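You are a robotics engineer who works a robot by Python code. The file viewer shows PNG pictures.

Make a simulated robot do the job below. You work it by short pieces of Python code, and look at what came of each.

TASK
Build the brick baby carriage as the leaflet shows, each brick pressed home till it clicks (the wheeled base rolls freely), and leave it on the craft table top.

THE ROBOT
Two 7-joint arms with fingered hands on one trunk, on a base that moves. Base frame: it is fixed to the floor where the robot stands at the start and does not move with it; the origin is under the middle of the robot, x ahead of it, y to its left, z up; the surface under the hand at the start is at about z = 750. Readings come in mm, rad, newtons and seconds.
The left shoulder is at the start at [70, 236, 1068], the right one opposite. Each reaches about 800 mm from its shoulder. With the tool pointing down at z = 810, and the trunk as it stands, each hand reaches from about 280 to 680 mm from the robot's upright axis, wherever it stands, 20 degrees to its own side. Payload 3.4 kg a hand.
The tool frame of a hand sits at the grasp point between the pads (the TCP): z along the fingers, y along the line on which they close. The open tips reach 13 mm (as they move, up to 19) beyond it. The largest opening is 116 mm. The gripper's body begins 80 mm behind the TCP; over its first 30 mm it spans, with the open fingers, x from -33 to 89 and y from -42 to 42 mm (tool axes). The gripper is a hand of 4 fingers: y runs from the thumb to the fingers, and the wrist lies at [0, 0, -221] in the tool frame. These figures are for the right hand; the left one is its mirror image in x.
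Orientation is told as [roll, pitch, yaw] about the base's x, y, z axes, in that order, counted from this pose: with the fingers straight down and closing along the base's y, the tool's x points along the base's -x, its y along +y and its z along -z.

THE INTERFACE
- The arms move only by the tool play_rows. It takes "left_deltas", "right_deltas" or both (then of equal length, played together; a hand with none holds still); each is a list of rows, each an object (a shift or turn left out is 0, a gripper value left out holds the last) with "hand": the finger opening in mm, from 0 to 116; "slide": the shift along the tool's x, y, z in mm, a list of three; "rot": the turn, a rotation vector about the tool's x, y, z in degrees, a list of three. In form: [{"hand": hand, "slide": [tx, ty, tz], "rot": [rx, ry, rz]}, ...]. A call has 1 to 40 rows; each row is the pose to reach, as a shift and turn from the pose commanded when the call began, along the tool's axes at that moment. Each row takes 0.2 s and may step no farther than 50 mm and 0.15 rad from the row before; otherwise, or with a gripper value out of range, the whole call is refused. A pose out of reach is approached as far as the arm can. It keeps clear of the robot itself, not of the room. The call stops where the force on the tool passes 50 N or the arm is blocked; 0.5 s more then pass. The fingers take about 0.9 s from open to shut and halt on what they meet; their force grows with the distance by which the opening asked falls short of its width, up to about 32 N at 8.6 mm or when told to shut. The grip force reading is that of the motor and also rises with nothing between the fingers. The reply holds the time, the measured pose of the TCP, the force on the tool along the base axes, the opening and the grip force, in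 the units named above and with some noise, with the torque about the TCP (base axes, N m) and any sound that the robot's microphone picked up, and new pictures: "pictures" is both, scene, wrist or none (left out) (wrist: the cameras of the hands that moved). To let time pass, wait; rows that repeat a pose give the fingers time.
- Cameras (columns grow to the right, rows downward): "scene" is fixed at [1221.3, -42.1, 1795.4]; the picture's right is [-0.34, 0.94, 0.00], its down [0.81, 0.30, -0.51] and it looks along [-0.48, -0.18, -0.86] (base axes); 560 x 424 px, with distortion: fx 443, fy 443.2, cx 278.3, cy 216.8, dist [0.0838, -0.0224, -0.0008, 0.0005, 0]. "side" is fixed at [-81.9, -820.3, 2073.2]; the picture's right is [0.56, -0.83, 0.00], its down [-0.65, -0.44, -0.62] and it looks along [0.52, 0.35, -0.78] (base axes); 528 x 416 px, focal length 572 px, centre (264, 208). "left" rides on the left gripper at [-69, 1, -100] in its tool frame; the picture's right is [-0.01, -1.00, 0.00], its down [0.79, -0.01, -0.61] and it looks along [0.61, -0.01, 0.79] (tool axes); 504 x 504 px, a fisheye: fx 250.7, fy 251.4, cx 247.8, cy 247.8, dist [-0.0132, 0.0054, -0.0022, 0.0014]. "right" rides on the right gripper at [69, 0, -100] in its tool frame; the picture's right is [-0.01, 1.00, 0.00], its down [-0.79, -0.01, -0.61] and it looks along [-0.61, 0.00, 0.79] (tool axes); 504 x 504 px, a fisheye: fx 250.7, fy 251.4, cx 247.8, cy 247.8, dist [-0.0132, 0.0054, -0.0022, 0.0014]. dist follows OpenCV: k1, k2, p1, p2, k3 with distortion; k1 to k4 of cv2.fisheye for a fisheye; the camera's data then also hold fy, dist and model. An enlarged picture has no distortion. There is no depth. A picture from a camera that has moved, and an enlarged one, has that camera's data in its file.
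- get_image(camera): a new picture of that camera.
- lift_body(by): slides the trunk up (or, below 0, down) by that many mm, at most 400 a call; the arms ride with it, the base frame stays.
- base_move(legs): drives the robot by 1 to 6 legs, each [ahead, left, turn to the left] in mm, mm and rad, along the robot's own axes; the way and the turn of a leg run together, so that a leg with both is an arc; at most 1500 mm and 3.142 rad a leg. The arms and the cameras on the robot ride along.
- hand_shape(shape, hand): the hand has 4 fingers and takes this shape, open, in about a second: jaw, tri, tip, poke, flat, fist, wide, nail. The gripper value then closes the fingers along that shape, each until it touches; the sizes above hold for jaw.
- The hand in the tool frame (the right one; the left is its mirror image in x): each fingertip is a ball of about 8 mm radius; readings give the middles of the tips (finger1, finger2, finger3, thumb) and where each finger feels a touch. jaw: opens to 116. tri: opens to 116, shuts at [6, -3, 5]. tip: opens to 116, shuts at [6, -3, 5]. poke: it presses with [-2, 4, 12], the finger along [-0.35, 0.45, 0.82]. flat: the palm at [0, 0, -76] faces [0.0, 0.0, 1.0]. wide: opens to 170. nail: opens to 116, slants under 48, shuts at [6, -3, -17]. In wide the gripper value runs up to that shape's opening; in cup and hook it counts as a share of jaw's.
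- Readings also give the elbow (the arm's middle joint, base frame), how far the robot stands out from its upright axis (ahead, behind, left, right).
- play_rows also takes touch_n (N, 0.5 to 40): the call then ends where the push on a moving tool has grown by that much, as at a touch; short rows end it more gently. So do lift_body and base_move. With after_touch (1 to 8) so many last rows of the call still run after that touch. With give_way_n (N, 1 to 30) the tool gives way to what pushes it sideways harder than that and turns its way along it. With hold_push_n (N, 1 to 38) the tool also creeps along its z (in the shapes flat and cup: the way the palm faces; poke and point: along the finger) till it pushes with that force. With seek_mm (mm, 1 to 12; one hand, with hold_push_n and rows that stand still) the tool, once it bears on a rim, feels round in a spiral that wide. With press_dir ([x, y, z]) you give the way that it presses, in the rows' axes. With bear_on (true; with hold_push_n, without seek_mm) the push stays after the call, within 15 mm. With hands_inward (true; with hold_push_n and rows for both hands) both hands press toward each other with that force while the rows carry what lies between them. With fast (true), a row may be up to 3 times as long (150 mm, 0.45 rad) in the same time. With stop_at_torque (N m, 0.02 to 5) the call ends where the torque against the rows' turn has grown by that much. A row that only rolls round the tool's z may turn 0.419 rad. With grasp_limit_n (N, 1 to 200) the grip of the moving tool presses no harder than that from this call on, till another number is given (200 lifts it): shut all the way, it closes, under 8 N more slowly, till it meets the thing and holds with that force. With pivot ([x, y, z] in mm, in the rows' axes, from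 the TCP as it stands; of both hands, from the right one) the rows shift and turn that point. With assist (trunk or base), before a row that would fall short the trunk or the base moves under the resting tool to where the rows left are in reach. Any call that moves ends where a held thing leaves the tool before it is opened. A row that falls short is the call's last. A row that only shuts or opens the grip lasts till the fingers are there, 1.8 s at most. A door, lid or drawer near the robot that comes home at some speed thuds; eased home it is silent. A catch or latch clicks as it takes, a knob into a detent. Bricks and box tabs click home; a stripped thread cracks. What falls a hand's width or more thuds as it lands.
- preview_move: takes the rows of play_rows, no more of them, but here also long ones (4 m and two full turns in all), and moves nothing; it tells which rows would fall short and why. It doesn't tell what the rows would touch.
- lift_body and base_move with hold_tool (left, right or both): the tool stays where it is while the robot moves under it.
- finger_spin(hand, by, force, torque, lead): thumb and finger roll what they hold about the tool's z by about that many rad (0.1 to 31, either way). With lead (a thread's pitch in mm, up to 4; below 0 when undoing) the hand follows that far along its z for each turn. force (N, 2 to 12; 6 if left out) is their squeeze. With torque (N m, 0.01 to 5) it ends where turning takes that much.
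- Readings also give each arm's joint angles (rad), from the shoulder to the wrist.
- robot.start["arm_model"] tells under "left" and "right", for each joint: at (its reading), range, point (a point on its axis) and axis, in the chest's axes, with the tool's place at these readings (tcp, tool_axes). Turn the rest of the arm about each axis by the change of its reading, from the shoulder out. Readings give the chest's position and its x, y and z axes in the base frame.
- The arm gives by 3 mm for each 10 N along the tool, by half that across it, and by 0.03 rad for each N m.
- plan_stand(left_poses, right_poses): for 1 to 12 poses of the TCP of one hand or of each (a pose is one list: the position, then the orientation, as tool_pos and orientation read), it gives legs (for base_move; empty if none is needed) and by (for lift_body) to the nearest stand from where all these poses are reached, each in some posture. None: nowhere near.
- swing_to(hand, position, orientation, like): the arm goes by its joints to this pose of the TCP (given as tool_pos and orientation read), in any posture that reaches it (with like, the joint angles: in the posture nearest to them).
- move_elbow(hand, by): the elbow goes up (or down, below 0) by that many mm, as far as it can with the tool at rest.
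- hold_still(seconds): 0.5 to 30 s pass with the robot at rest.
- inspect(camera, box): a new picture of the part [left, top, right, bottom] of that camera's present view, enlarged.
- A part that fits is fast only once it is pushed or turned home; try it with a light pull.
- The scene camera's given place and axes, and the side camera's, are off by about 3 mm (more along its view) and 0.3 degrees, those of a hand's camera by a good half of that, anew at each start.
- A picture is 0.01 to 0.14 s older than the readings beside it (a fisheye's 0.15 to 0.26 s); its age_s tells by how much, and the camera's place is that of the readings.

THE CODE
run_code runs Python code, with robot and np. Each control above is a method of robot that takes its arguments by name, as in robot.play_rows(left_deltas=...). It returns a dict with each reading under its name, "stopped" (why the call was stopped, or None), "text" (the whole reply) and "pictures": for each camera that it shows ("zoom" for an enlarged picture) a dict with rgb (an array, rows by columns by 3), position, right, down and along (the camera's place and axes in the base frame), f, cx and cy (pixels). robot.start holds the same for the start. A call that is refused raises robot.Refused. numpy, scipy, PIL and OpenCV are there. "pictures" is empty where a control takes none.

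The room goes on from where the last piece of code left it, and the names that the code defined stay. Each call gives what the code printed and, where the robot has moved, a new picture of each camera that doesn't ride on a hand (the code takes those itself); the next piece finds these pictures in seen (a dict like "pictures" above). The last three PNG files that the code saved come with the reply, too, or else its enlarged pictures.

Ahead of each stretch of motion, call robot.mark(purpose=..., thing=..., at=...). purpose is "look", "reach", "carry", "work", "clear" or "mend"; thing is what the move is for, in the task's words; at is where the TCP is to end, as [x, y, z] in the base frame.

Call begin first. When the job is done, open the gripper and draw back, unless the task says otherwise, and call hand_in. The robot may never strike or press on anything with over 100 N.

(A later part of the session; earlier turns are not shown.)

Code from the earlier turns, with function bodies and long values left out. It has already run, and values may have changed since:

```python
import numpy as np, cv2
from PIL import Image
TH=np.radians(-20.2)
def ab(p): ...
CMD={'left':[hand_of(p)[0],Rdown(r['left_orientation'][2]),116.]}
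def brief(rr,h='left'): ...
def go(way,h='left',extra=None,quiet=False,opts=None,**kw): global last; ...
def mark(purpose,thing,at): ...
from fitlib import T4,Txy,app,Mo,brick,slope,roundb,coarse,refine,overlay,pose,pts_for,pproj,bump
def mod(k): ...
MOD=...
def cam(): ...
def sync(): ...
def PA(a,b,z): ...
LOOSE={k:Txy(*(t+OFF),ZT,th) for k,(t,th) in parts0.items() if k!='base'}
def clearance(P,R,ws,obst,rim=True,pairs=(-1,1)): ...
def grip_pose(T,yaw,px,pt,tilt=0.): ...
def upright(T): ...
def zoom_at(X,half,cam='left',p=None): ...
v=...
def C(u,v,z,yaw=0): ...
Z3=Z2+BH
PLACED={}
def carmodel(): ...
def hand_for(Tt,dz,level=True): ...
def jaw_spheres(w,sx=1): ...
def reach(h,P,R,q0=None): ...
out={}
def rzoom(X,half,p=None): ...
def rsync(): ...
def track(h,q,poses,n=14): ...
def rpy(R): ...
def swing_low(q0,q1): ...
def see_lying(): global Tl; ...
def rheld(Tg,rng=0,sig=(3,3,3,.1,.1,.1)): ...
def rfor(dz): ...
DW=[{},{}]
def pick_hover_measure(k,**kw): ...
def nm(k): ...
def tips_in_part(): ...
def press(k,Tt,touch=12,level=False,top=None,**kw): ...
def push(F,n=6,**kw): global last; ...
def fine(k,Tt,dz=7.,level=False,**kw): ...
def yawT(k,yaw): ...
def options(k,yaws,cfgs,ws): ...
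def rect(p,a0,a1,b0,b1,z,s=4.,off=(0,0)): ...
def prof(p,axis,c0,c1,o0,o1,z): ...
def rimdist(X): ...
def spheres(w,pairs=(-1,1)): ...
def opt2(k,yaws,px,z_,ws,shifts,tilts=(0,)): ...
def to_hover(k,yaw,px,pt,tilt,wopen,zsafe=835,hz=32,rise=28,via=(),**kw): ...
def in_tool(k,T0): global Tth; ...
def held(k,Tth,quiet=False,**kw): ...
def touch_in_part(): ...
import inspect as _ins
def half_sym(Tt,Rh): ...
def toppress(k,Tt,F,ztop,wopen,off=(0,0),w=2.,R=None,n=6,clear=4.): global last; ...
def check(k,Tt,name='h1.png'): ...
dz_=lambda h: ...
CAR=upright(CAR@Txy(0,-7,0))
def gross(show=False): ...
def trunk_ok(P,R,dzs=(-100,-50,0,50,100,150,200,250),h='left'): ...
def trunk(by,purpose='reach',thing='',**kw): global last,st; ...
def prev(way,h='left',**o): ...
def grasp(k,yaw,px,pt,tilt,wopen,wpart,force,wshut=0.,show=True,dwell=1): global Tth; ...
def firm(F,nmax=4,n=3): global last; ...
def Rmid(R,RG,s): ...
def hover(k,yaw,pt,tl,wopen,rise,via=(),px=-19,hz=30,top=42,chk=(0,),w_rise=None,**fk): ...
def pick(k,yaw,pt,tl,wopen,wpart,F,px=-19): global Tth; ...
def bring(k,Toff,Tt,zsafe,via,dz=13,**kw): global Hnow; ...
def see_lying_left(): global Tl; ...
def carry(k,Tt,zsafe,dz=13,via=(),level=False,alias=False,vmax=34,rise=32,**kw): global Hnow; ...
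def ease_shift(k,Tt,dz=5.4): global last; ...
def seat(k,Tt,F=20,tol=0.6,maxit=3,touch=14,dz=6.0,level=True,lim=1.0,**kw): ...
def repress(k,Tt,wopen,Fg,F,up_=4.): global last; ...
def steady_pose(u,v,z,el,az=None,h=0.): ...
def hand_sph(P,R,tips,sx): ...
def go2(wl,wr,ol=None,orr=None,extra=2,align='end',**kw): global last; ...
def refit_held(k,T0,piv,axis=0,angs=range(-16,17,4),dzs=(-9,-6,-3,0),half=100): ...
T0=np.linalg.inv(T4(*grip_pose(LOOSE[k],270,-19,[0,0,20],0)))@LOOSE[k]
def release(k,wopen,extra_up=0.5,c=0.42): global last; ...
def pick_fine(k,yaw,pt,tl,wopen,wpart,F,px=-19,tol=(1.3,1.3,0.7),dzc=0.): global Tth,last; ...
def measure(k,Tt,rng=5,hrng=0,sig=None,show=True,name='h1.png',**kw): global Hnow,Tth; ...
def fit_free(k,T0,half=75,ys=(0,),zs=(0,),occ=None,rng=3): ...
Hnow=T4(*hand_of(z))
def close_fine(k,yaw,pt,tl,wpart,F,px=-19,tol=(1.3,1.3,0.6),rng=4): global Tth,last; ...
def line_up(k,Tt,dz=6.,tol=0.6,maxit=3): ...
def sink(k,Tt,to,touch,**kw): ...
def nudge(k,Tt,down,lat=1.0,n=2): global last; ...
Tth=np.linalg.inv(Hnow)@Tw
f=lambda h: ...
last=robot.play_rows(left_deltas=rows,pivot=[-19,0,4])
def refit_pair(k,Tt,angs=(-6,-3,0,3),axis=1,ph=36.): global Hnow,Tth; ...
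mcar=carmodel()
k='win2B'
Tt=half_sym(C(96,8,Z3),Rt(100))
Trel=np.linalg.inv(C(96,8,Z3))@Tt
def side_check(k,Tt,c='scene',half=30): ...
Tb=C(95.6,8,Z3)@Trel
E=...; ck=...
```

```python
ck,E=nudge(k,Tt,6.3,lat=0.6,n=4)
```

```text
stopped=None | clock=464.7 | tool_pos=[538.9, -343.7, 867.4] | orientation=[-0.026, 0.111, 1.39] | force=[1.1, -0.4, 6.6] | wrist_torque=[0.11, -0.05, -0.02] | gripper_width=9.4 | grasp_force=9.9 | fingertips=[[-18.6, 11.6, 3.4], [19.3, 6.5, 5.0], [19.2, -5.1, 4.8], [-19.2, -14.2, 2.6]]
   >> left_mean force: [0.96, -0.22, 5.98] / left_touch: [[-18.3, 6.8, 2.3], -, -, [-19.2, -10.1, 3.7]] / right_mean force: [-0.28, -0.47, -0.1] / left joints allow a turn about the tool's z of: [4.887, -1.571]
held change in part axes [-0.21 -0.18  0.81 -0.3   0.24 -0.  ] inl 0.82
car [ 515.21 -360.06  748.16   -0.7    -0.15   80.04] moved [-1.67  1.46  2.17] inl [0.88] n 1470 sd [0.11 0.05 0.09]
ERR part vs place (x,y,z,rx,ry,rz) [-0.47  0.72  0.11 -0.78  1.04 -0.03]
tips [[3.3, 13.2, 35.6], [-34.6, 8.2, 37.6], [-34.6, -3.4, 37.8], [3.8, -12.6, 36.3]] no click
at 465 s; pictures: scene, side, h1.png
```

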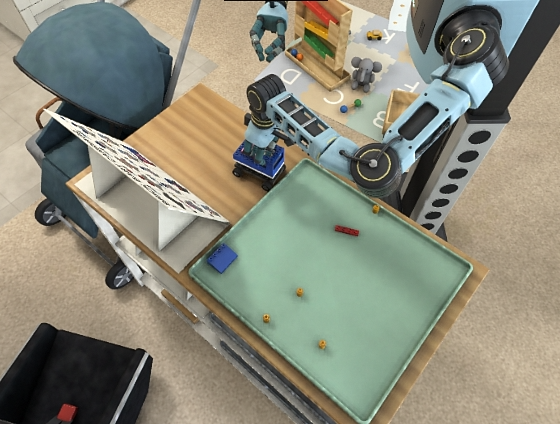

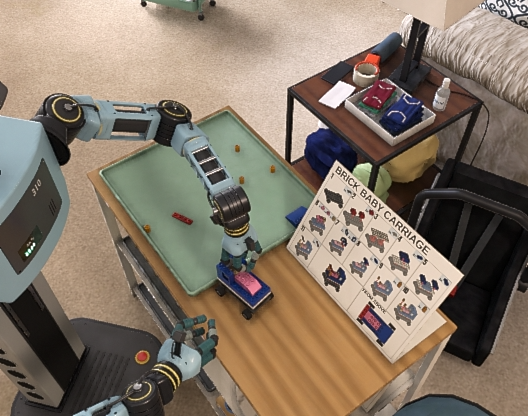

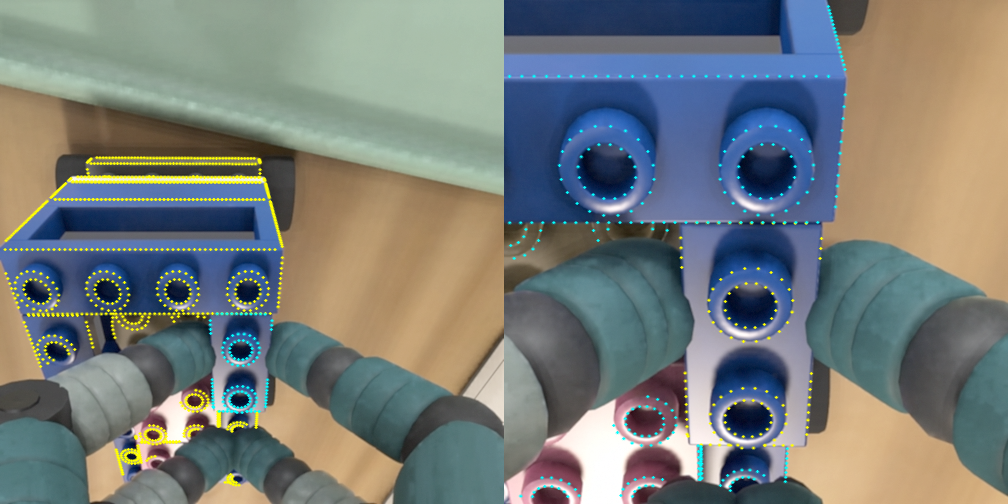

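```python
R=Hnow[:3,:3]; d=CAR[:3,:3]@np.array([0,-1.5,0]); f=lambda s:[float(x) for x in R.T@(d*min(1,2*s)+np.array([0,0,-2.0*s]))]
last=robot.play_rows(left_deltas=[dict(slide=f(s)) for s in (.5,1,1,1)]); brief(last); ck='click' in last['text']
E=measure(k,Tt,rng=2.5,yaws=(0,),hrng=2); print('tips',tips_in_part().round(1).tolist(),'CLICK' if ck else 'no click')
```

```text
stopped=None | clock=465.6 | tool_pos=[539.8, -344.6, 867.4] | orientation=[-0.026, 0.111, 1.39] | force=[1.1, -0.2, 9.2] | wrist_torque=[0.16, -0.02, 0.02] | gripper_width=9.6 | grasp_force=9.8 | fingertips=[[-18.6, 11.6, 3.4], [19.3, 6.5, 5.0], [19.2, -5.1, 4.8], [-19.2, -14.2, 2.6]]
   >> left_mean force: [0.4, 0.19, 8.91] / left_touch: [[-19.8, 6.9, 3.2], -, -, [-19.8, -9.5, 2.7]] / right_mean force: [-0.45, -0.04, -0.39] / left joints allow a turn about the tool's z of: [4.887, -1.571] / heard: click
held change in part axes [-0.19 -0.41  0.12  0.04 -0.26  0.21] inl 0.91
car [ 516.62 -359.    747.87   -0.83   -0.21   80.04] moved [ 1.29 -1.2  -0.31] inl [0.81] n 1393 sd [0.11 0.06 0.09]
ERR part vs place (x,y,z,rx,ry,rz) [-0.99 -0.61 -0.69 -0.68  0.81  0.25]
tips [[3.7, 13.6, 35.4], [-34.2, 8.8, 37.6], [-34.2, -2.8, 37.8], [4.1, -12.2, 36.2]] CLICK
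at 466 s; pictures: scene, side, h1.png
```

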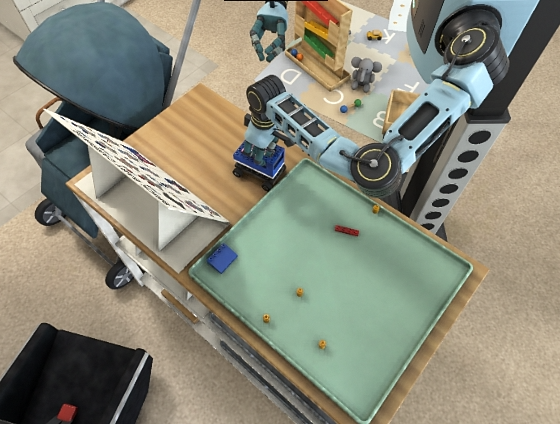

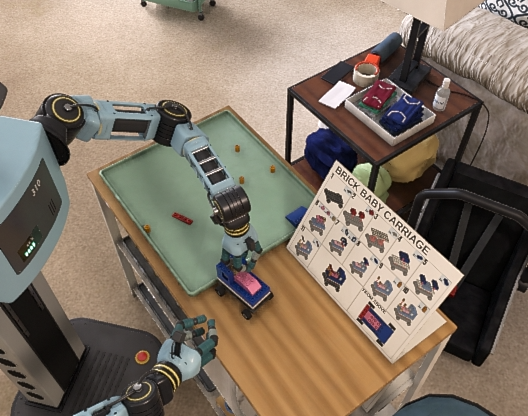

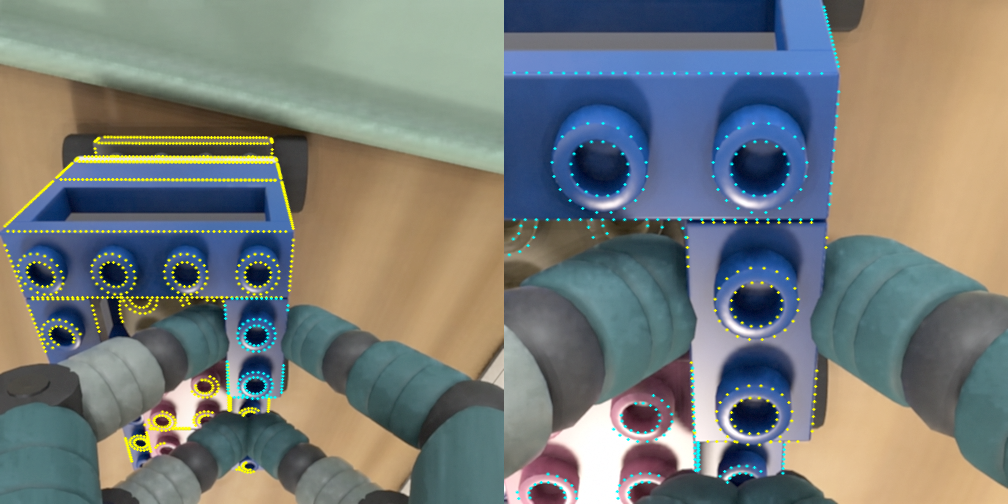

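```python
release(k,24.)
PLACED[k]=C(96,8,Z3); mcar=carmodel(); del LOOSE[k]
HOCC=False; HSIG=(2,2,2,.1,.1,.1)
k='roof'; print(last['left_elbow'])
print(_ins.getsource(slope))
T0=LOOSE[k]@Txy(0,0,0,np.pi); out=[]
v=zoom_at(app(T0,[[0,0,10]]),30,cam='scene')
for nm_,TT in (('flipped',T0),('as was',LOOSE[k])):
    T1=coarse([v],mod(k),TT,rng=12,yaws=(-4,0,4)); T2,inf=refine([v],mod(k),T1,Tp=TT,sig6=(50,50,.5,.003,.003,1)); print(nm_,pose(T2),ab(T2[:3,3]),inf['inl']); out.append((T2,overlay(v,[(mod(k),T2)],s=1)))
Image.fromarray(np.hstack([o[1] for o in out])).save('h1.png')
Image.fromarray(zoom_at(app(T0,[[0,0,60]]),75,cam='scene')['rgb']).save('h2.png')
```

```text
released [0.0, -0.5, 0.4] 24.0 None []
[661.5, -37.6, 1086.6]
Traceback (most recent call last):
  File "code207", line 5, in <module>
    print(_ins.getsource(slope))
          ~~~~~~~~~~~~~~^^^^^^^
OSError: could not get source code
at 467 s; pictures: scene, side
```

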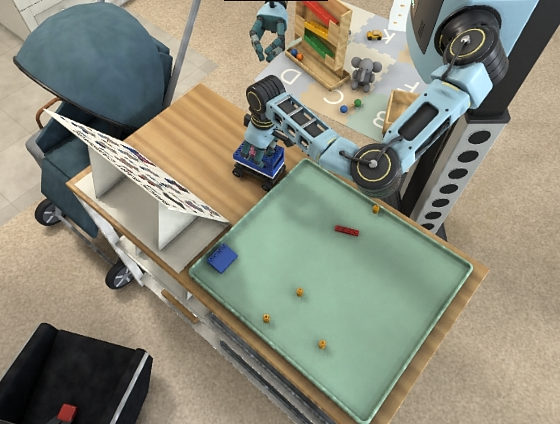

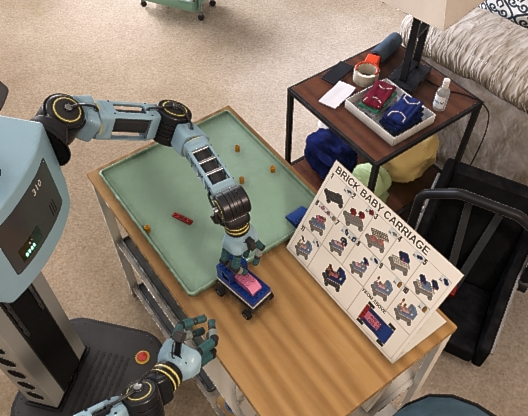

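```python
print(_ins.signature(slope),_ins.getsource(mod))
T0=LOOSE[k]@Txy(0,0,0,np.pi); out=[]
v=zoom_at(app(T0,[[0,0,10]]),30,cam='scene')
for nm_,TT in (('flipped',T0),('as was',LOOSE[k])):
    T1=coarse([v],mod(k),TT,rng=12,yaws=(-4,0,4)); T2,inf=refine([v],mod(k),T1,Tp=TT,sig6=(50,50,.5,.003,.003,1)); print(nm_,pose(T2),ab(T2[:3,3]),inf['inl']); out.append((T2,overlay(v,[(mod(k),T2)],s=1)))
Image.fromarray(np.hstack([o[1] for o in out])).save('h1.png')
Image.fromarray(zoom_at(app(T0,[[0,0,60]]),75,cam='scene')['rgb']).save('h2.png')
X=mod(k).X; s=X[np.abs(np.abs(X[:,1])-np.abs(X[:,1]).max())<0.05]; print(sorted({(round(float(a)),round(float(b),1)) for a,b in s[:,[0,2]] if b>1})[::4])
```

```text
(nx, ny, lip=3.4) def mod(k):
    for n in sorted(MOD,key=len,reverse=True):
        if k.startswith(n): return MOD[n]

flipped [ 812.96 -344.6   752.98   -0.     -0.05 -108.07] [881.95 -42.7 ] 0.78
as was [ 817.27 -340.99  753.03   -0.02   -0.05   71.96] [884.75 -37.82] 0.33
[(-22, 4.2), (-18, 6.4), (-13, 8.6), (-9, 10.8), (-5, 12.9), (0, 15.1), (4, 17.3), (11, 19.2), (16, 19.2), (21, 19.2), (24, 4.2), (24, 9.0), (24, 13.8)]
at 467 s; pictures: h1.png, h2.png
```

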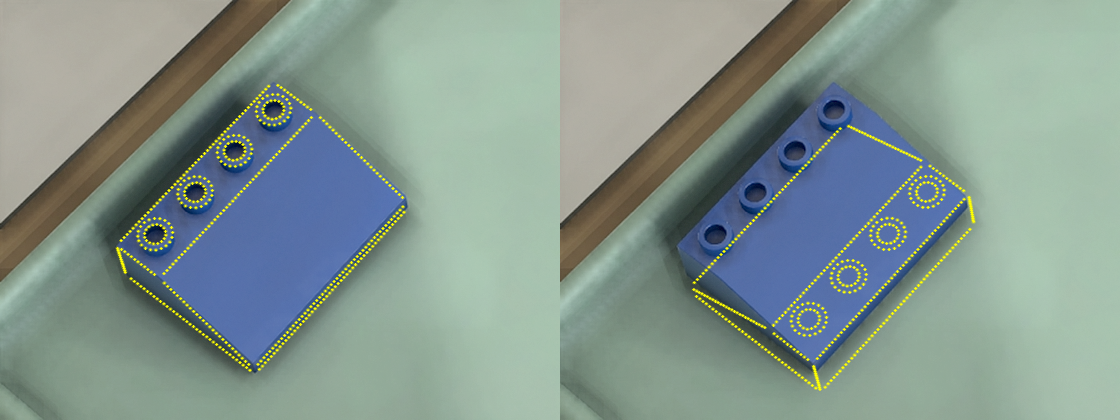

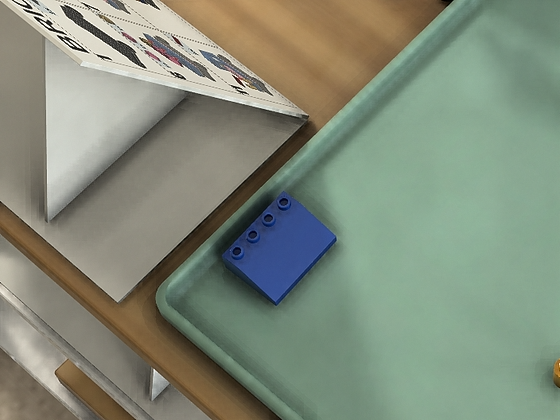

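```python
m1=slope(3,4,6.4); m2=slope(2,2,6.4); print(m1.X.min(0),m1.X.max(0),m2.X.min(0),m2.X.max(0))
MOD['roof']=m1; MOD['pslope']=m2; mcar=carmodel()
T2,inf=refine([v],mod(k),out[0][0],Tp=out[0][0],sig6=(50,50,.5,.003,.003,1)); print(pose(T2),inf['inl'])
LOOSE[k]=upright(T2); LOOSE[k][:2,3]+=CAR[:2,:2]@np.array([-1.0,3.5]); print(ab(LOOSE[k][:3,3]))
def leaf_dist(X,r):
    A=np.array([list(ab(x))+[x[2]] for x in X]); o=np.array([790,-101,747.5]); e1=np.array([150,0,267.5]); L=np.linalg.norm(e1); e1/=L
    d=A-o; s=np.clip(d@e1,0,L); t=np.clip(d[:,1],-423,0); Q=o+s[:,None]*e1+t[:,None]*np.array([0,1,0]); return (np.linalg.norm(A-Q,axis=1)-r).min()
ob={n:T_ for n,T_ in LOOSE.items() if n!=k}
for tl in (14,20,26):
  for x_ in (0,2):
    zp=9.5*np.cos(np.radians(tl))+4.5*np.sin(np.radians(tl))+.6
    G,RG=grip_pose(LOOSE[k],180,-19,[x_,0,zp],tl)
    ld=[round(min(leaf_dist(*hand_sph(G+[0,0,h_],RG,jaw_spheres(w)[1],-1)) for h_ in (0,20,45,80)),1) for w in (80,0)]
    print(tl,x_,round(zp,1),[(w,float(c[0]),c[1]) for w in (80,64,30,0) for c in [clearance(G,RG,(w,),ob)]],'leaflet',ld,trunk_ok(G,RG,(0,)))
```

```text
[-23.8 -31.8   0. ] [23.8  31.8  23.55] [-15.8 -15.8   0. ] [15.8  15.8  23.55]
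[ 812.82 -344.65  752.83    0.07   -0.03 -107.92] 0.89
[878.57 -44.39]
14 0 10.9 [(80, 1.9, 'rim'), (64, 1.9, 'rim'), (30, 1.9, 'rim'), (0, 1.9, 'rim')] leaflet [np.float64(3.0), np.float64(3.0)] 0:11
14 2 10.9 [(80, 1.9, 'rim'), (64, 1.9, 'rim'), (30, 1.9, 'rim'), (0, 1.9, 'rim')] leaflet [np.float64(1.0), np.float64(1.0)] 0:12
20 0 11.1 [(80, 6.0, 'rim'), (64, 6.0, 'rim'), (30, 6.0, 'rim'), (0, 6.0, 'rim')] leaflet [np.float64(11.0), np.float64(15.6)] 0:ok
20 2 11.1 [(80, 6.0, 'rim'), (64, 6.0, 'rim'), (30, 6.0, 'rim'), (0, 6.0, 'rim')] leaflet [np.float64(9.0), np.float64(13.6)] 0:ok
26 0 11.1 [(80, 9.9, 'rim'), (64, 9.9, 'rim'), (30, 9.9, 'rim'), (0, 9.9, 'rim')] leaflet [np.float64(12.6), np.float64(17.6)] 0:ok
26 2 11.1 [(80, 9.9, 'rim'), (64, 9.9, 'rim'), (30, 9.9, 'rim'), (0, 9.9, 'rim')] leaflet [np.float64(10.6), np.float64(15.7)] 0:ok
at 467 s; pictures: none, as the robot has not moved
```

```python
tl=23; pt=[0.5,0,11.2]
G,RG=grip_pose(LOOSE[k],180,-19,pt,tl); P,R=CMD['left'][:2]
via=[(PA(680,-60,900),.3,50.),(PA(850,-25,850),1.,80.)]
way=[(P+[0,0,30],R,24.)]+[(p_,Rmid(R,RG,s_),w_) for p_,s_,w_ in via]+[(G+[0,0,42],RG,80.),(G+[0,0,28],RG,80.)]
Pp,Rp=P,R
for P_,R_,w_ in way:
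    print(round(min(leaf_dist(*hand_sph(Pp+(P_-Pp)*s,Rmid(Rp,R_,s),jaw_spheres(80)[1],-1)) for s in np.linspace(0,1,12)),1),end=' '); Pp,Rp=P_,R_
print(prev(way+[(G,RG,80.)],blend=14))
hover(k,180,pt,tl,80.,30,via=via,chk=(64,0),top=42,hz=28)
print(last['left_joint angles'])
```

```text
147.5 121.5 42.2 11.3 11.3 every row is in reach
stopped=None | clock=470.4 | tool_pos=[804.5, -357.5, 803.3] | orientation=[0.004, 0.393, 1.258] | force=[0.0, -0.6, 0.5] | wrist_torque=[-0.01, 0.0, -0.02] | gripper_width=81.8 | grasp_force=0.0 | fingertips=[[-18.4, 48.8, 4.5], [18.4, 48.2, 5.5], [18.6, -47.2, 5.0], [-19.1, -47.3, 5.5]]
   >> left_mean force: [0.18, -0.19, -0.45] / right_mean force: [0.14, -0.06, 0.03] / left joints allow a turn about the tool's z of: [3.491, -2.269]
   rows 12 cam-hand [ 803.83 -361.07  803.16] off cmd [-0.44 -0.78 -0.89] rot(deg) [0.33 0.08 0.03] q [0.909, 0.773, -0.915, 0.724, -1.665, 1.079, 0.634] chest z 1208.1
roof [ 808.92 -345.71  754.46    0.02    0.16 -108.06] inl 0.81 sd [0.06 0.11 0.12] shift [-0.29 -0.67  1.64]
clear [(80.0, 9.7, 'rim'), (64, 9.7, 'rim'), (0, 9.7, 'rim')]
side car vs belief [ 1.4   0.99 -0.77  0.17  0.39  0.15] inl 0.86
scene car vs belief [ 0.28 -1.09 -0.58  0.23  0.15  0.04] inl 0.83
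[0.909, 0.773, -0.915, 0.724, -1.665, 1.079, 0.634]
at 470 s; pictures: scene, side, h1.png
```

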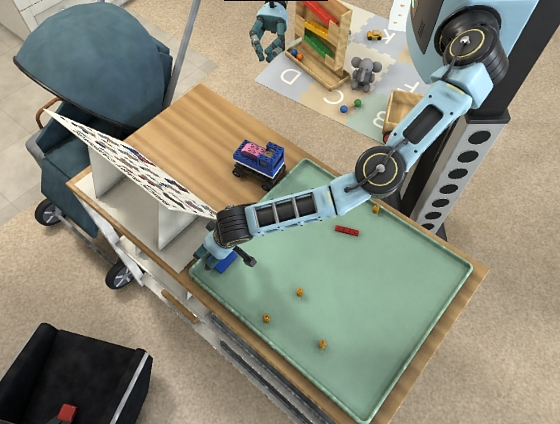

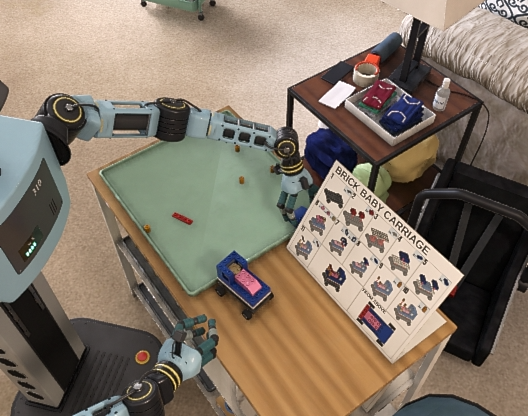

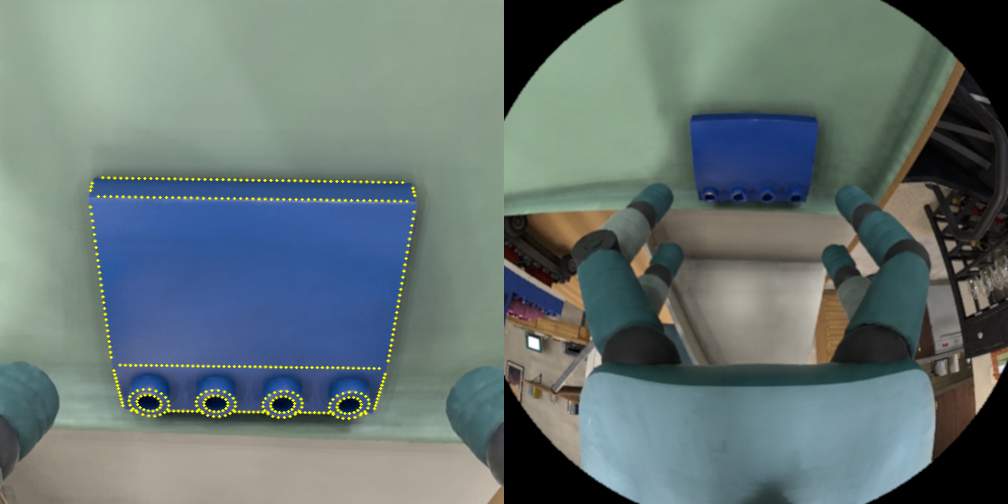

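```python
G,RG=grip_pose(LOOSE[k],180,-19,pt,tl); mark('reach',nm(k),G)
rr=go([(G+[0,0,16],RG,80.),(G+[0,0,.5],RG,80.)],extra=DW,opts=dict(vmax=12,blend=5))
ok=close_fine(k,180,pt,tl,64.,20,tol=(2,2,1.0))
print(ok,last['left_force'])
```

```text
stopped=None | clock=471.5 | tool_pos=[806.7, -357.6, 779.6] | orientation=[-0.001, 0.405, 1.257] | force=[-0.4, 1.1, -0.1] | wrist_torque=[-0.01, 0.04, 0.0] | gripper_width=81.8 | grasp_force=0.0 | fingertips=[[-18.4, 48.8, 4.5], [18.4, 48.2, 5.5], [18.6, -47.2, 5.0], [-19.1, -47.3, 5.5]]
   >> left_mean force: [0.38, -0.12, -0.49] / right_mean force: [0.23, -0.14, -0.3] / left joints allow a turn about the tool's z of: [3.491, -2.443]
   rows 5 cam-hand [ 805.98 -360.14  779.09] off cmd [2.03 0.82 0.9 ] rot(deg) [-0.1   0.02  0.09] q [0.902, 0.712, -0.908, 0.607, -1.648, 1.033, 0.55] chest z 1208.1
held change in part axes [-0.87  2.31 -0.51  0.16  0.87 -0.03] inl 0.81
off [ 0.54  0.62 -1.91]
grip 20.5 45.3 [[-19.4, 37.2, 4.8], [19.4, 5.7, -2.3], [18.9, -6.6, -1.5], [-18.6, -35.7, 3.6]] 473.3
held change in part axes [ 0.11 -0.02  2.42  0.38  0.43 -0.11] inl 0.78
[ -23.03   -0.62   14.87 -179.57  -24.4     0.24] [[-0.7, -37.7, 11.0], [31.6, -5.9, 33.2], [31.4, 6.4, 32.2], [-0.8, 35.2, 11.8]] [[0.2, -31.9, 10.8], None, None, [-0.8, 30.7, 10.9]]
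True [0.3, -0.3, 0.5]
at 473 s; pictures: scene, side, h0.png
```

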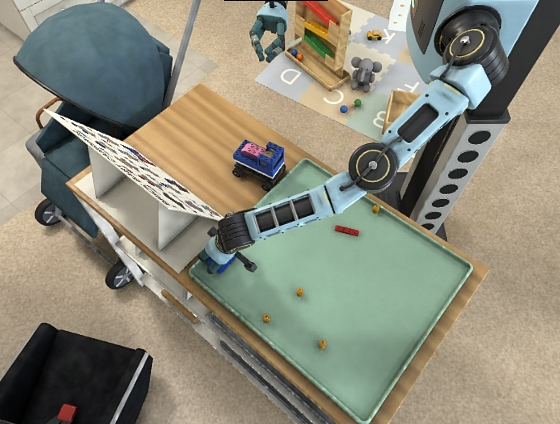

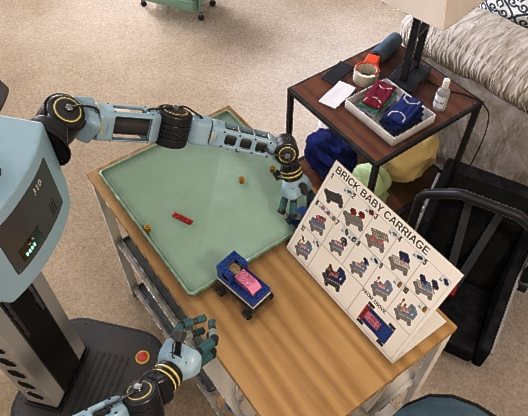

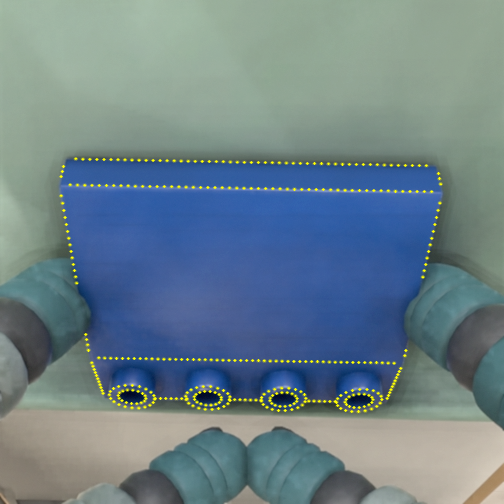

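```python
Tt=C(104,32,Z3+38.4,180); P,R=sync(); Hnow=T4(P,R); G,RG=hand_for(Tt,12,True)
way=[(P+[0,0,26],R,None),(PA(815,-15,850),Rmid(R,RG,.3),None),(G+[0,0,18],RG,None),(G,RG,None)]
Pp,Rp=P,R
for P_,R_,w_ in way:
    print(round(min(leaf_dist(*hand_sph(Pp+(P_-Pp)*s,Rmid(Rp,R_,s),last['left_fingertips'],-1)) for s in np.linspace(0,1,12)),1),end=' '); Pp,Rp=P_,R_
print(ab(G),G[2])
E=bring(k,Tt,Tt,890,[(PA(800,-15,858),.3),(PA(660,-70,915),.8)],dz=12,vmax=30,rise=26)
```

```text
23.9 23.9 66.4 195.4 [ 601.92 -134.75] 898.2013732742855
stopped=None | clock=477.6 | tool_pos=[518.4, -332.4, 900.7] | orientation=[-0.009, 0.424, 1.392] | force=[-0.3, 0.0, 0.3] | wrist_torque=[-0.03, -0.03, -0.02] | gripper_width=45.3 | grasp_force=20.1 | fingertips=[[-19.4, 37.2, 4.8], [18.9, 7.2, -1.8], [18.9, -6.6, -1.5], [-18.6, -35.7, 3.6]]
   >> left_mean force: [-0.06, 0.01, -0.08] / left_touch: [[-18.9, 32.4, 4.8], -, -, [-19.1, -31.6, 3.8]] / right_mean force: [0.25, -0.06, 0.07] / left joints allow a turn about the tool's z of: [5.236, -1.571]
   rows 16 cam-hand [ 517.85 -334.58  900.14] off cmd [-0.52 -0.27  1.94] rot(deg) [-0.17  0.04 -0.22] q [0.75, 0.965, -1.002, 2.077, -2.21, 1.267, 2.023] chest z 1208.0
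held change in part axes [ 0.35 -0.21 -0.19 -0.11  0.92 -0.06] inl 0.66
car [ 516.01 -360.53  748.44   -0.64   -0.44   80.29] moved [-1.61  0.32  0.58] inl [0.79] n 783 sd [0.2  0.08 0.17]
ERR part vs place (x,y,z,rx,ry,rz) [-1.35 -0.55 12.97  0.08  0.51 -0.52]
vs place [-1.35 -0.55 12.97  0.08  0.51 -0.52]
at 478 s; pictures: scene, side, h1.png
```

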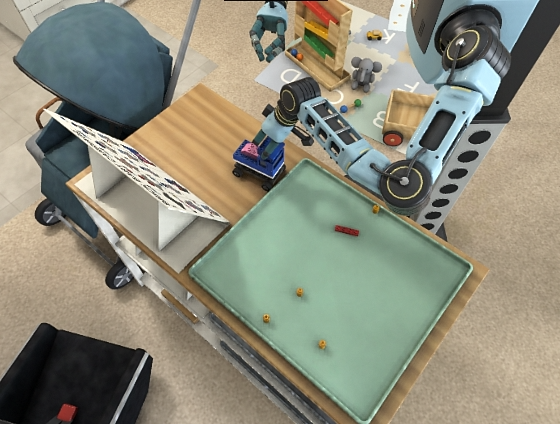

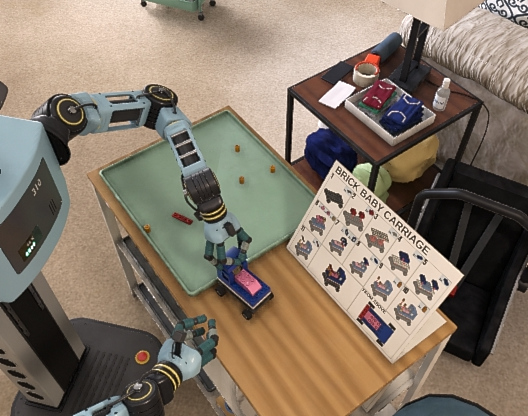

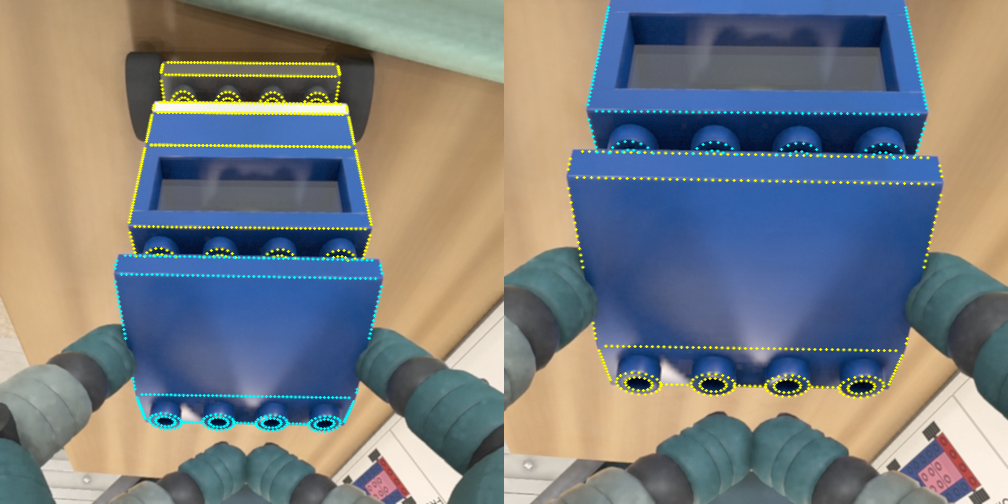

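```python
p=cam(); z=zoom_at(app(Hnow@Tth,mod(k).X[::9]),95,p=p); res=[]
for lip in (6.4,6.9,7.4,7.9,8.4):
    m=slope(3,4,lip); T2,inf=refine([z],m,Hnow@Tth,Tp=Hnow@Tth,sig6=(3,3,3,.1,.1,.1)); res.append((inf['inl'],lip)); print(lip,inf['inl'],pose(np.linalg.inv(CAR@Tt)@T2))
MOD['roof']=slope(3,4,max(res)[1]); MOD['pslope']=slope(2,2,max(res)[1]); mcar=carmodel()
E=measure(k,Tt,rng=2,yaws=(0,))
def rside(k,Tt,half=42,sig=(3,.3,2,.01,.03,.01)):
    v=rzoom(app(CAR@Tt,[[0,0,-8]]),half); v2=rzoom(app(CAR,[[0,0,60]]),70); Tw=Hnow@Tth
    T1=coarse([v2],mcar,upright(CAR),rng=8,yaws=(0,),zs=(-4,-2,0,2,4),occ=[(mod(k),Tw)]); Tc,inf=refine([v2,v],mcar,T1,Tp=upright(CAR),sig6=(50,50,5,.01,.01,1),occ=[(mod(k),T1@np.linalg.inv(CAR)@Tw)])
    W=Tc@np.linalg.inv(CAR)@Tw
    T2,i2=refine([v],mod(k),W,Tp=W,sig6=sig,occ=[(mcar,Tc)]); print('right cam: part vs place',pose(np.linalg.inv(Tc@Tt)@T2),inf['inl'],i2['inl'],i2['sd'])
    Image.fromarray(np.hstack([v['rgb'],overlay(v,[(mcar,Tc),(mod(k),T2)],s=1)])).save('h2.png'); return np.linalg.inv(Tc@Tt)@T2
Er=rside(k,Tt,sig=(.3,3,2,.03,.01,.01))
```

```text
6.4 0.65 [-1.31 -0.54 12.96  0.1   0.46 -0.48]
6.9 0.78 [-1.53 -0.56 12.98  0.02 -0.19 -0.52]
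7.4 0.77 [-1.24 -0.56 12.76 -0.02 -1.11 -0.55]
7.9 0.74 [-0.9  -0.56 12.52 -0.06 -2.02 -0.58]
8.4 0.68 [-0.72 -0.57 12.32 -0.08 -2.79 -0.56]
held change in part axes [-0.15 -0.   -0.01  0.01 -0.77  0.01] inl 0.79
car [ 515.95 -360.47  748.32   -0.6    -0.48   80.28] moved [ 0.04  0.07 -0.11] inl [0.83] n 746 sd [0.2  0.07 0.19]
ERR part vs place (x,y,z,rx,ry,rz) [-1.55 -0.57 13.04  0.13 -0.3  -0.5 ]
right cam: part vs place [-1.22 -0.44 12.59  0.55 -0.73 -0.08] 0.75 0.52 [0.27 0.13 0.2  0.16 0.16 0.15]
at 478 s; pictures: h1.png, h2.png
```

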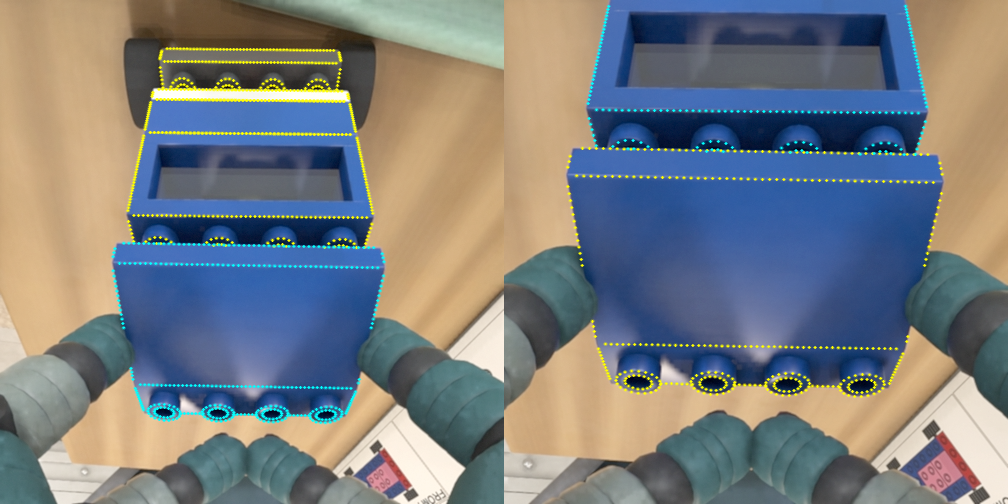

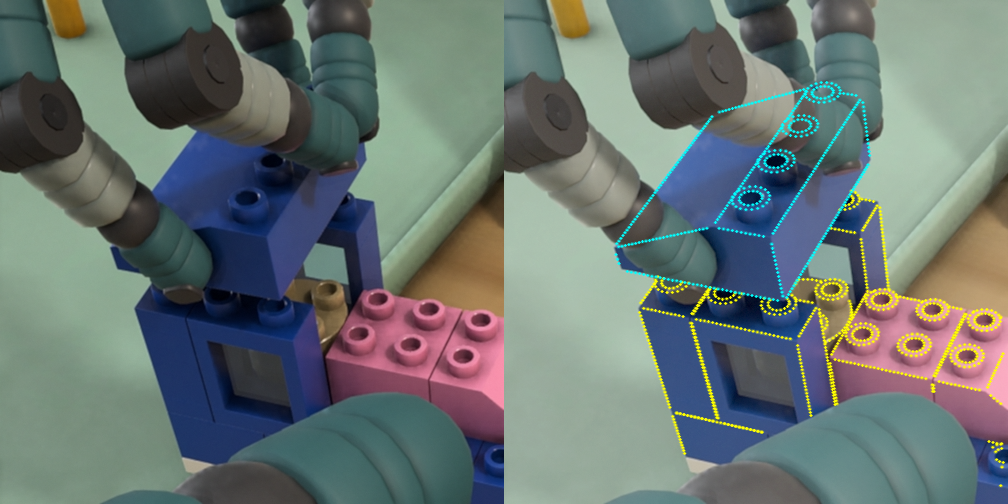

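```python
E=line_up(k,Tt,dz=5.8,tol=0.6)
if np.hypot(*E[:2,3])<1.0:
    ck,E=sink(k,Tt,-3,12,grasp_limit_n=24)
    if not ck and E[2,3]<3.2:
        rr=push(30); ck='click' in rr['text']; E=measure(k,Tt,rng=2.5,yaws=(0,),hrng=2); print(tips_in_part().round(1).tolist(),'CLICK' if ck else 'no click')
```

```text
held change in part axes [-0.07 -0.01  0.04 -0.04  0.04 -0.05] inl 0.8
car [ 515.09 -359.7   748.28   -0.62   -0.53   80.1 ] moved [ 0.61  0.98 -0.04] inl [0.84] n 636 sd [0.2  0.08 0.23]
ERR part vs place (x,y,z,rx,ry,rz) [-0.34  0.14  5.78  0.09 -0.3  -0.02]
stopped=stopped in row 7 (left hand): the force on the tool changed by as much as was asked; the commanded pose now lies on the row's line, as far along as the tool got | clock=480.6 | tool_pos=[519.6, -334.3, 890.4] | orientation=[-0.007, 0.422, 1.4] | force=[-0.5, -0.2, 2.1] | wrist_torque=[0.03, 0.06, 0.01] | gripper_width=44.9 | grasp_force=23.7 | fingertips=[[-19.4, 37.2, 4.8], [19.2, 5.6, -1.3], [19.4, -6.7, -2.2], [-17.7, -35.9, 4.5]]
   >> left_touch: [[-18.9, 31.4, 5.3], -, -, [-19.2, -31.3, 4.3]] / left joints allow a turn about the tool's z of: [5.236, -1.571] / stopped in row 7 (left hand): the force on the tool changed by as much as was asked; the commanded pose now lies on the row's line, as far along as the tool got
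   rows 7 cam-hand [ 518.66 -336.79  889.11] off cmd [ 1.04 -1.26  5.07] rot(deg) [0.18 0.05 0.04] q [0.737, 0.953, -1.011, 2.054, -2.229, 1.253, 2.025] chest z 1207.9
held change in part axes [-0.23 -0.16  0.34  0.06  1.22  0.02] inl 0.81
car [ 515.87 -361.11  747.38   -0.45   -0.5    80.29] moved [-1.26 -1.01 -0.9 ] inl [0.86] n 631 sd [0.2  0.08 0.23]
ERR part vs place (x,y,z,rx,ry,rz) [-0.66 -0.17  3.3   0.24  1.1  -0.15]
tips [[-0.8, -37.4, 10.8], [31.1, -5.4, 32.8], [30.8, 6.9, 33.6], [0.2, 35.7, 11.2]] no click
at 481 s; pictures: scene, side, h1.png
```

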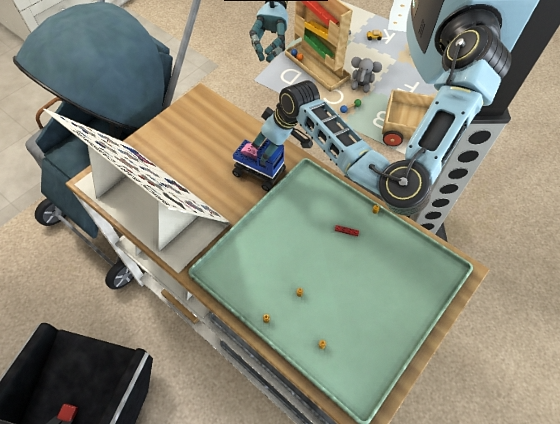

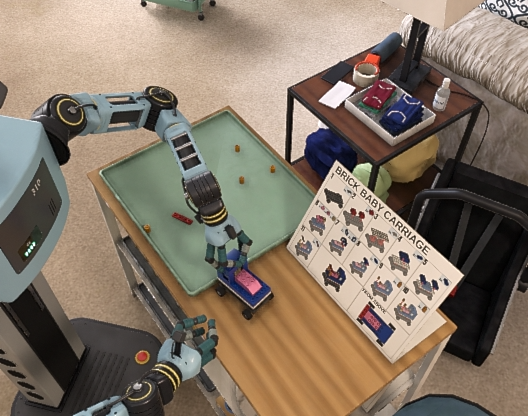

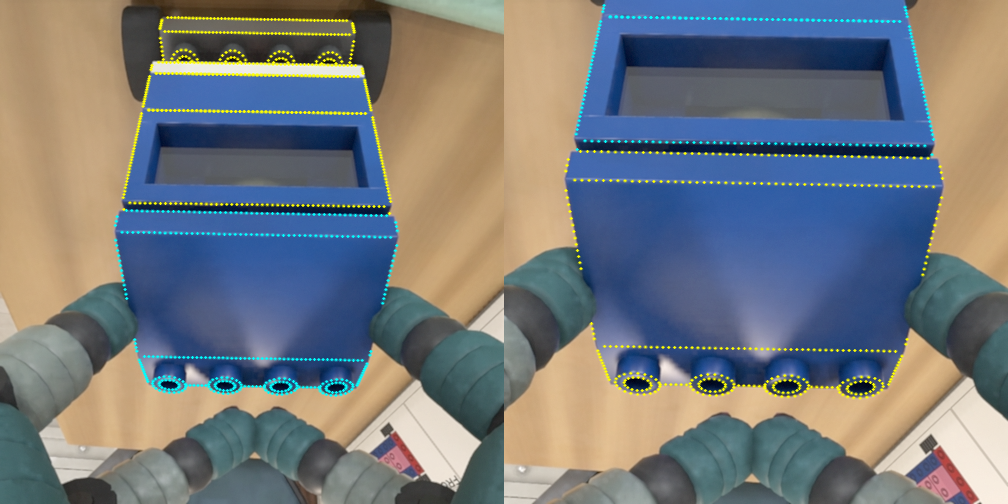

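```python
rr=push(30,n=7); ck='click' in rr['text']; E=measure(k,Tt,rng=3,yaws=(0,),hrng=2); print(tips_in_part().round(1).tolist(),'CLICK' if ck else 'no click')
Er=rside(k,Tt,sig=(.3,3,2,.03,.01,.01))
```

```text
stopped=None | clock=482.6 | tool_pos=[518.3, -333.1, 884.8] | orientation=[-0.009, 0.422, 1.4] | force=[1.0, -0.5, 29.3] | wrist_torque=[0.51, -0.02, 0.09] | gripper_width=44.9 | grasp_force=23.9 | fingertips=[[-19.3, 37.3, 3.4], [19.2, 5.6, -1.3], [19.4, -6.7, -2.2], [-17.7, -35.9, 4.5]]
   >> left_mean force: [0.74, -0.22, 20.19] / left_touch: [[-18.5, 32.2, 3.9], -, -, [-18.0, -31.2, 4.3]] / right_mean force: [0.22, -0.05, -0.09] / left joints allow a turn about the tool's z of: [5.236, -1.571] / heard: click
held change in part axes [ 0.49  0.07  1.5  -0.17 -0.71 -0.09] inl 0.77
car [ 516.2  -361.34  747.59   -0.67   -0.41   80.27] moved [-0.16 -0.36  0.21] inl [0.79] n 584 sd [0.21 0.09 0.22]
ERR part vs place (x,y,z,rx,ry,rz) [-0.1  -0.1  -0.17  0.03  0.55 -0.1 ]
[[-1.7, -37.6, 10.5], [31.0, -5.5, 30.9], [30.7, 6.8, 31.8], [-0.2, 35.7, 9.8]] CLICK
right cam: part vs place [-0.33 -0.12 -0.36  0.28 -0.06  0.33] 0.76 0.45 [0.28 0.14 0.22 0.17 0.18 0.16]
at 483 s; pictures: scene, side, h1.png, h2.png
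```

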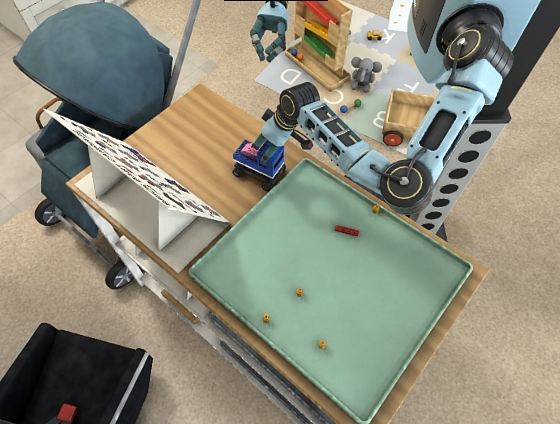

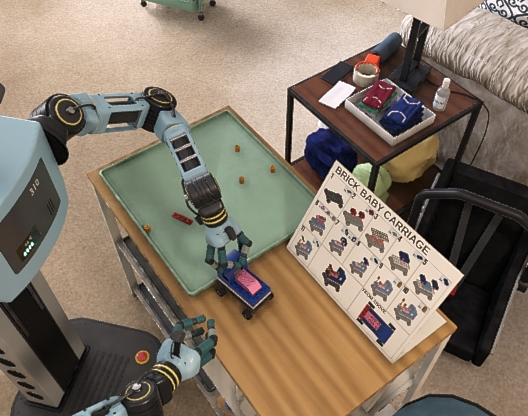

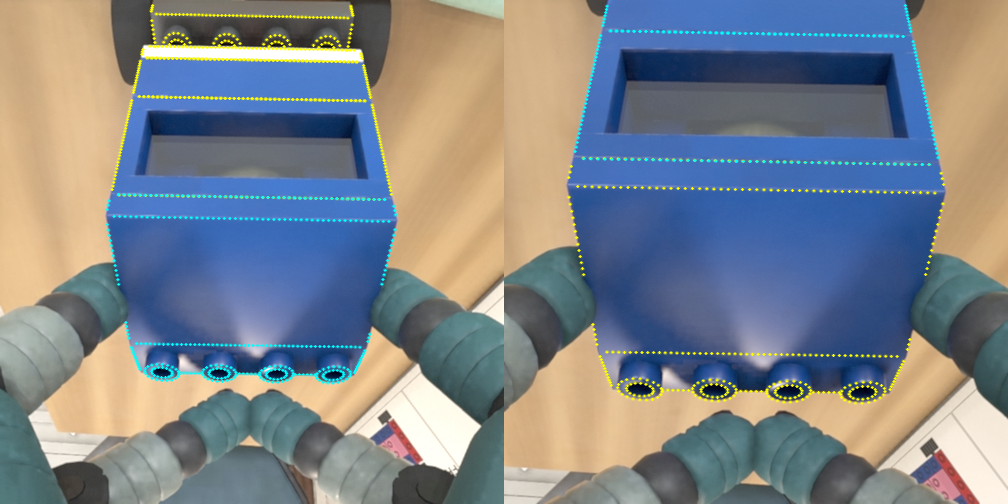

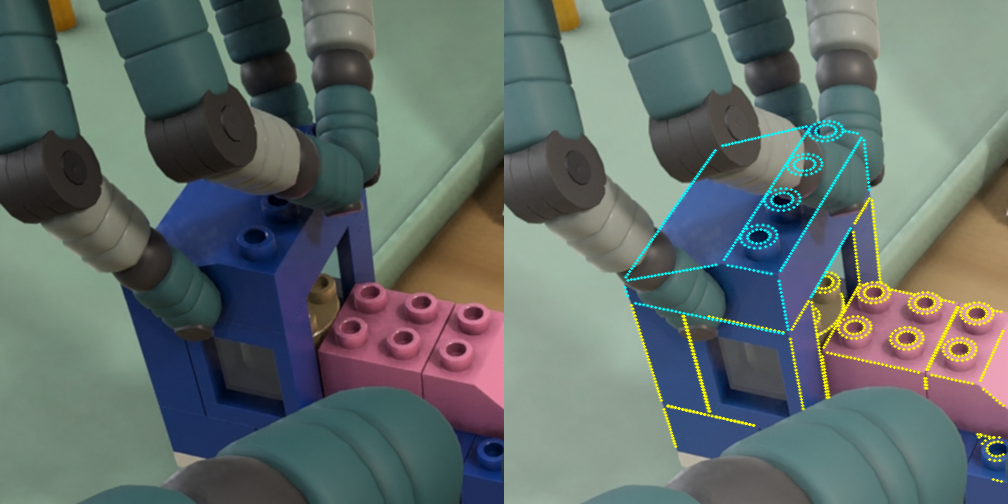

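```python
release(k,80.)
PLACED[k]=C(104,32,Z3+38.4,180); mcar=carmodel(); del LOOSE[k]
def set_yaw(k,t): LOOSE[k]=Txy(*LOOSE[k][:3,3],TH+np.radians(t))
for kk in ('or1','or2','or3','or4'):
    ob={n:T_ for n,T_ in LOOSE.items() if n!=kk}; o=[]
    for t in (0,20,56,90,120,146,180):
        set_yaw(kk,t); G,RG=grip_pose(LOOSE[kk],0,-19,[0,0,13],6); c=clearance(G,RG,(32,16,0),ob); o.append(f"{t}:{float(c[0])}{'' if reach('left',G,RG)[1]<1 else '!'}")
    print(kk,ab(LOOSE[kk][:3,3]),' '.join(o))
X=mod('or1').X; print(X.min(0),X.max(0))
for (u_,v_,z_,t_) in ((8,56,Z3,-45),(8,8,Z3,45),(8,8,Z3+19.2,45),(8,56,Z3+19.2,-45),(8,56,Z3+19.2,-65)):
    G,RG=grip_pose(CAR@C(u_,v_,z_,t_),0,-19,[0,0,13],6)
    ob={n:CAR@T_ for n,T_ in PLACED.items()}
    print(u_,v_,z_,t_,clearance(G,RG,(30,16,0),ob,rim=False),reach('left',G,RG),round(leaf_dist(*hand_sph(G,RG,jaw_spheres(30)[1],-1))))
```

```text
released [0.5, -0.1, 0.5] 79.0 None []
or1 [818.57 165.7 ] 0:79.1 20:72.2 56:50.3 90:48.7 120:38.2 146:43.9 180:49.1
or2 [921.34 146.49] 0:23.7! 20:16.3! 56:4.9! 90:0.2! 120:-1.2 146:-1.2 180:-1.2
or3 [883.47 284.44] 0:60.0 20:51.0 56:35.6 90:31.3 120:22.3 146:18.8 180:25.5
or4 [499.28 173.3 ] 0:5.7 20:-1.6 56:-5.2 90:-4.5 120:-5.2 146:-5.2 180:5.7
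[-7.77 -7.77  0.  ] [ 7.77  7.77 23.55]
8 56 44.8 -45 (np.float64(1.2), 'blueB') (array([ 1.07,  0.33, -1.24,  1.17, -2.02,  1.44,  1.03]), np.float64(0.10197846653095377)) 186
8 8 44.8 45 (np.float64(1.2), 'blueB') (array([ 0.98,  0.31, -1.01,  1.09, -2.32,  1.53,  2.44]), np.float64(0.03827302202556244)) 129
8 8 64.0 45 (np.float64(14.1), 'pslope') (array([ 1.  ,  0.32, -1.  ,  1.13, -2.3 ,  1.57,  2.45]), np.float64(0.024835460907000804)) 138
8 56 64.0 -45 (np.float64(14.1), 'pslope') (array([ 1.09,  0.34, -1.23,  1.21, -2.  ,  1.48,  1.05]), np.float64(0.07344607735442986)) 196
8 56 64.0 -65 (np.float64(11.7), 'pslope') (array([ 1.11,  0.35, -1.27,  1.2 , -1.95,  1.48,  0.7 ]), np.float64(0.019046460133789356)) 204
at 484 s; pictures: scene, side
```

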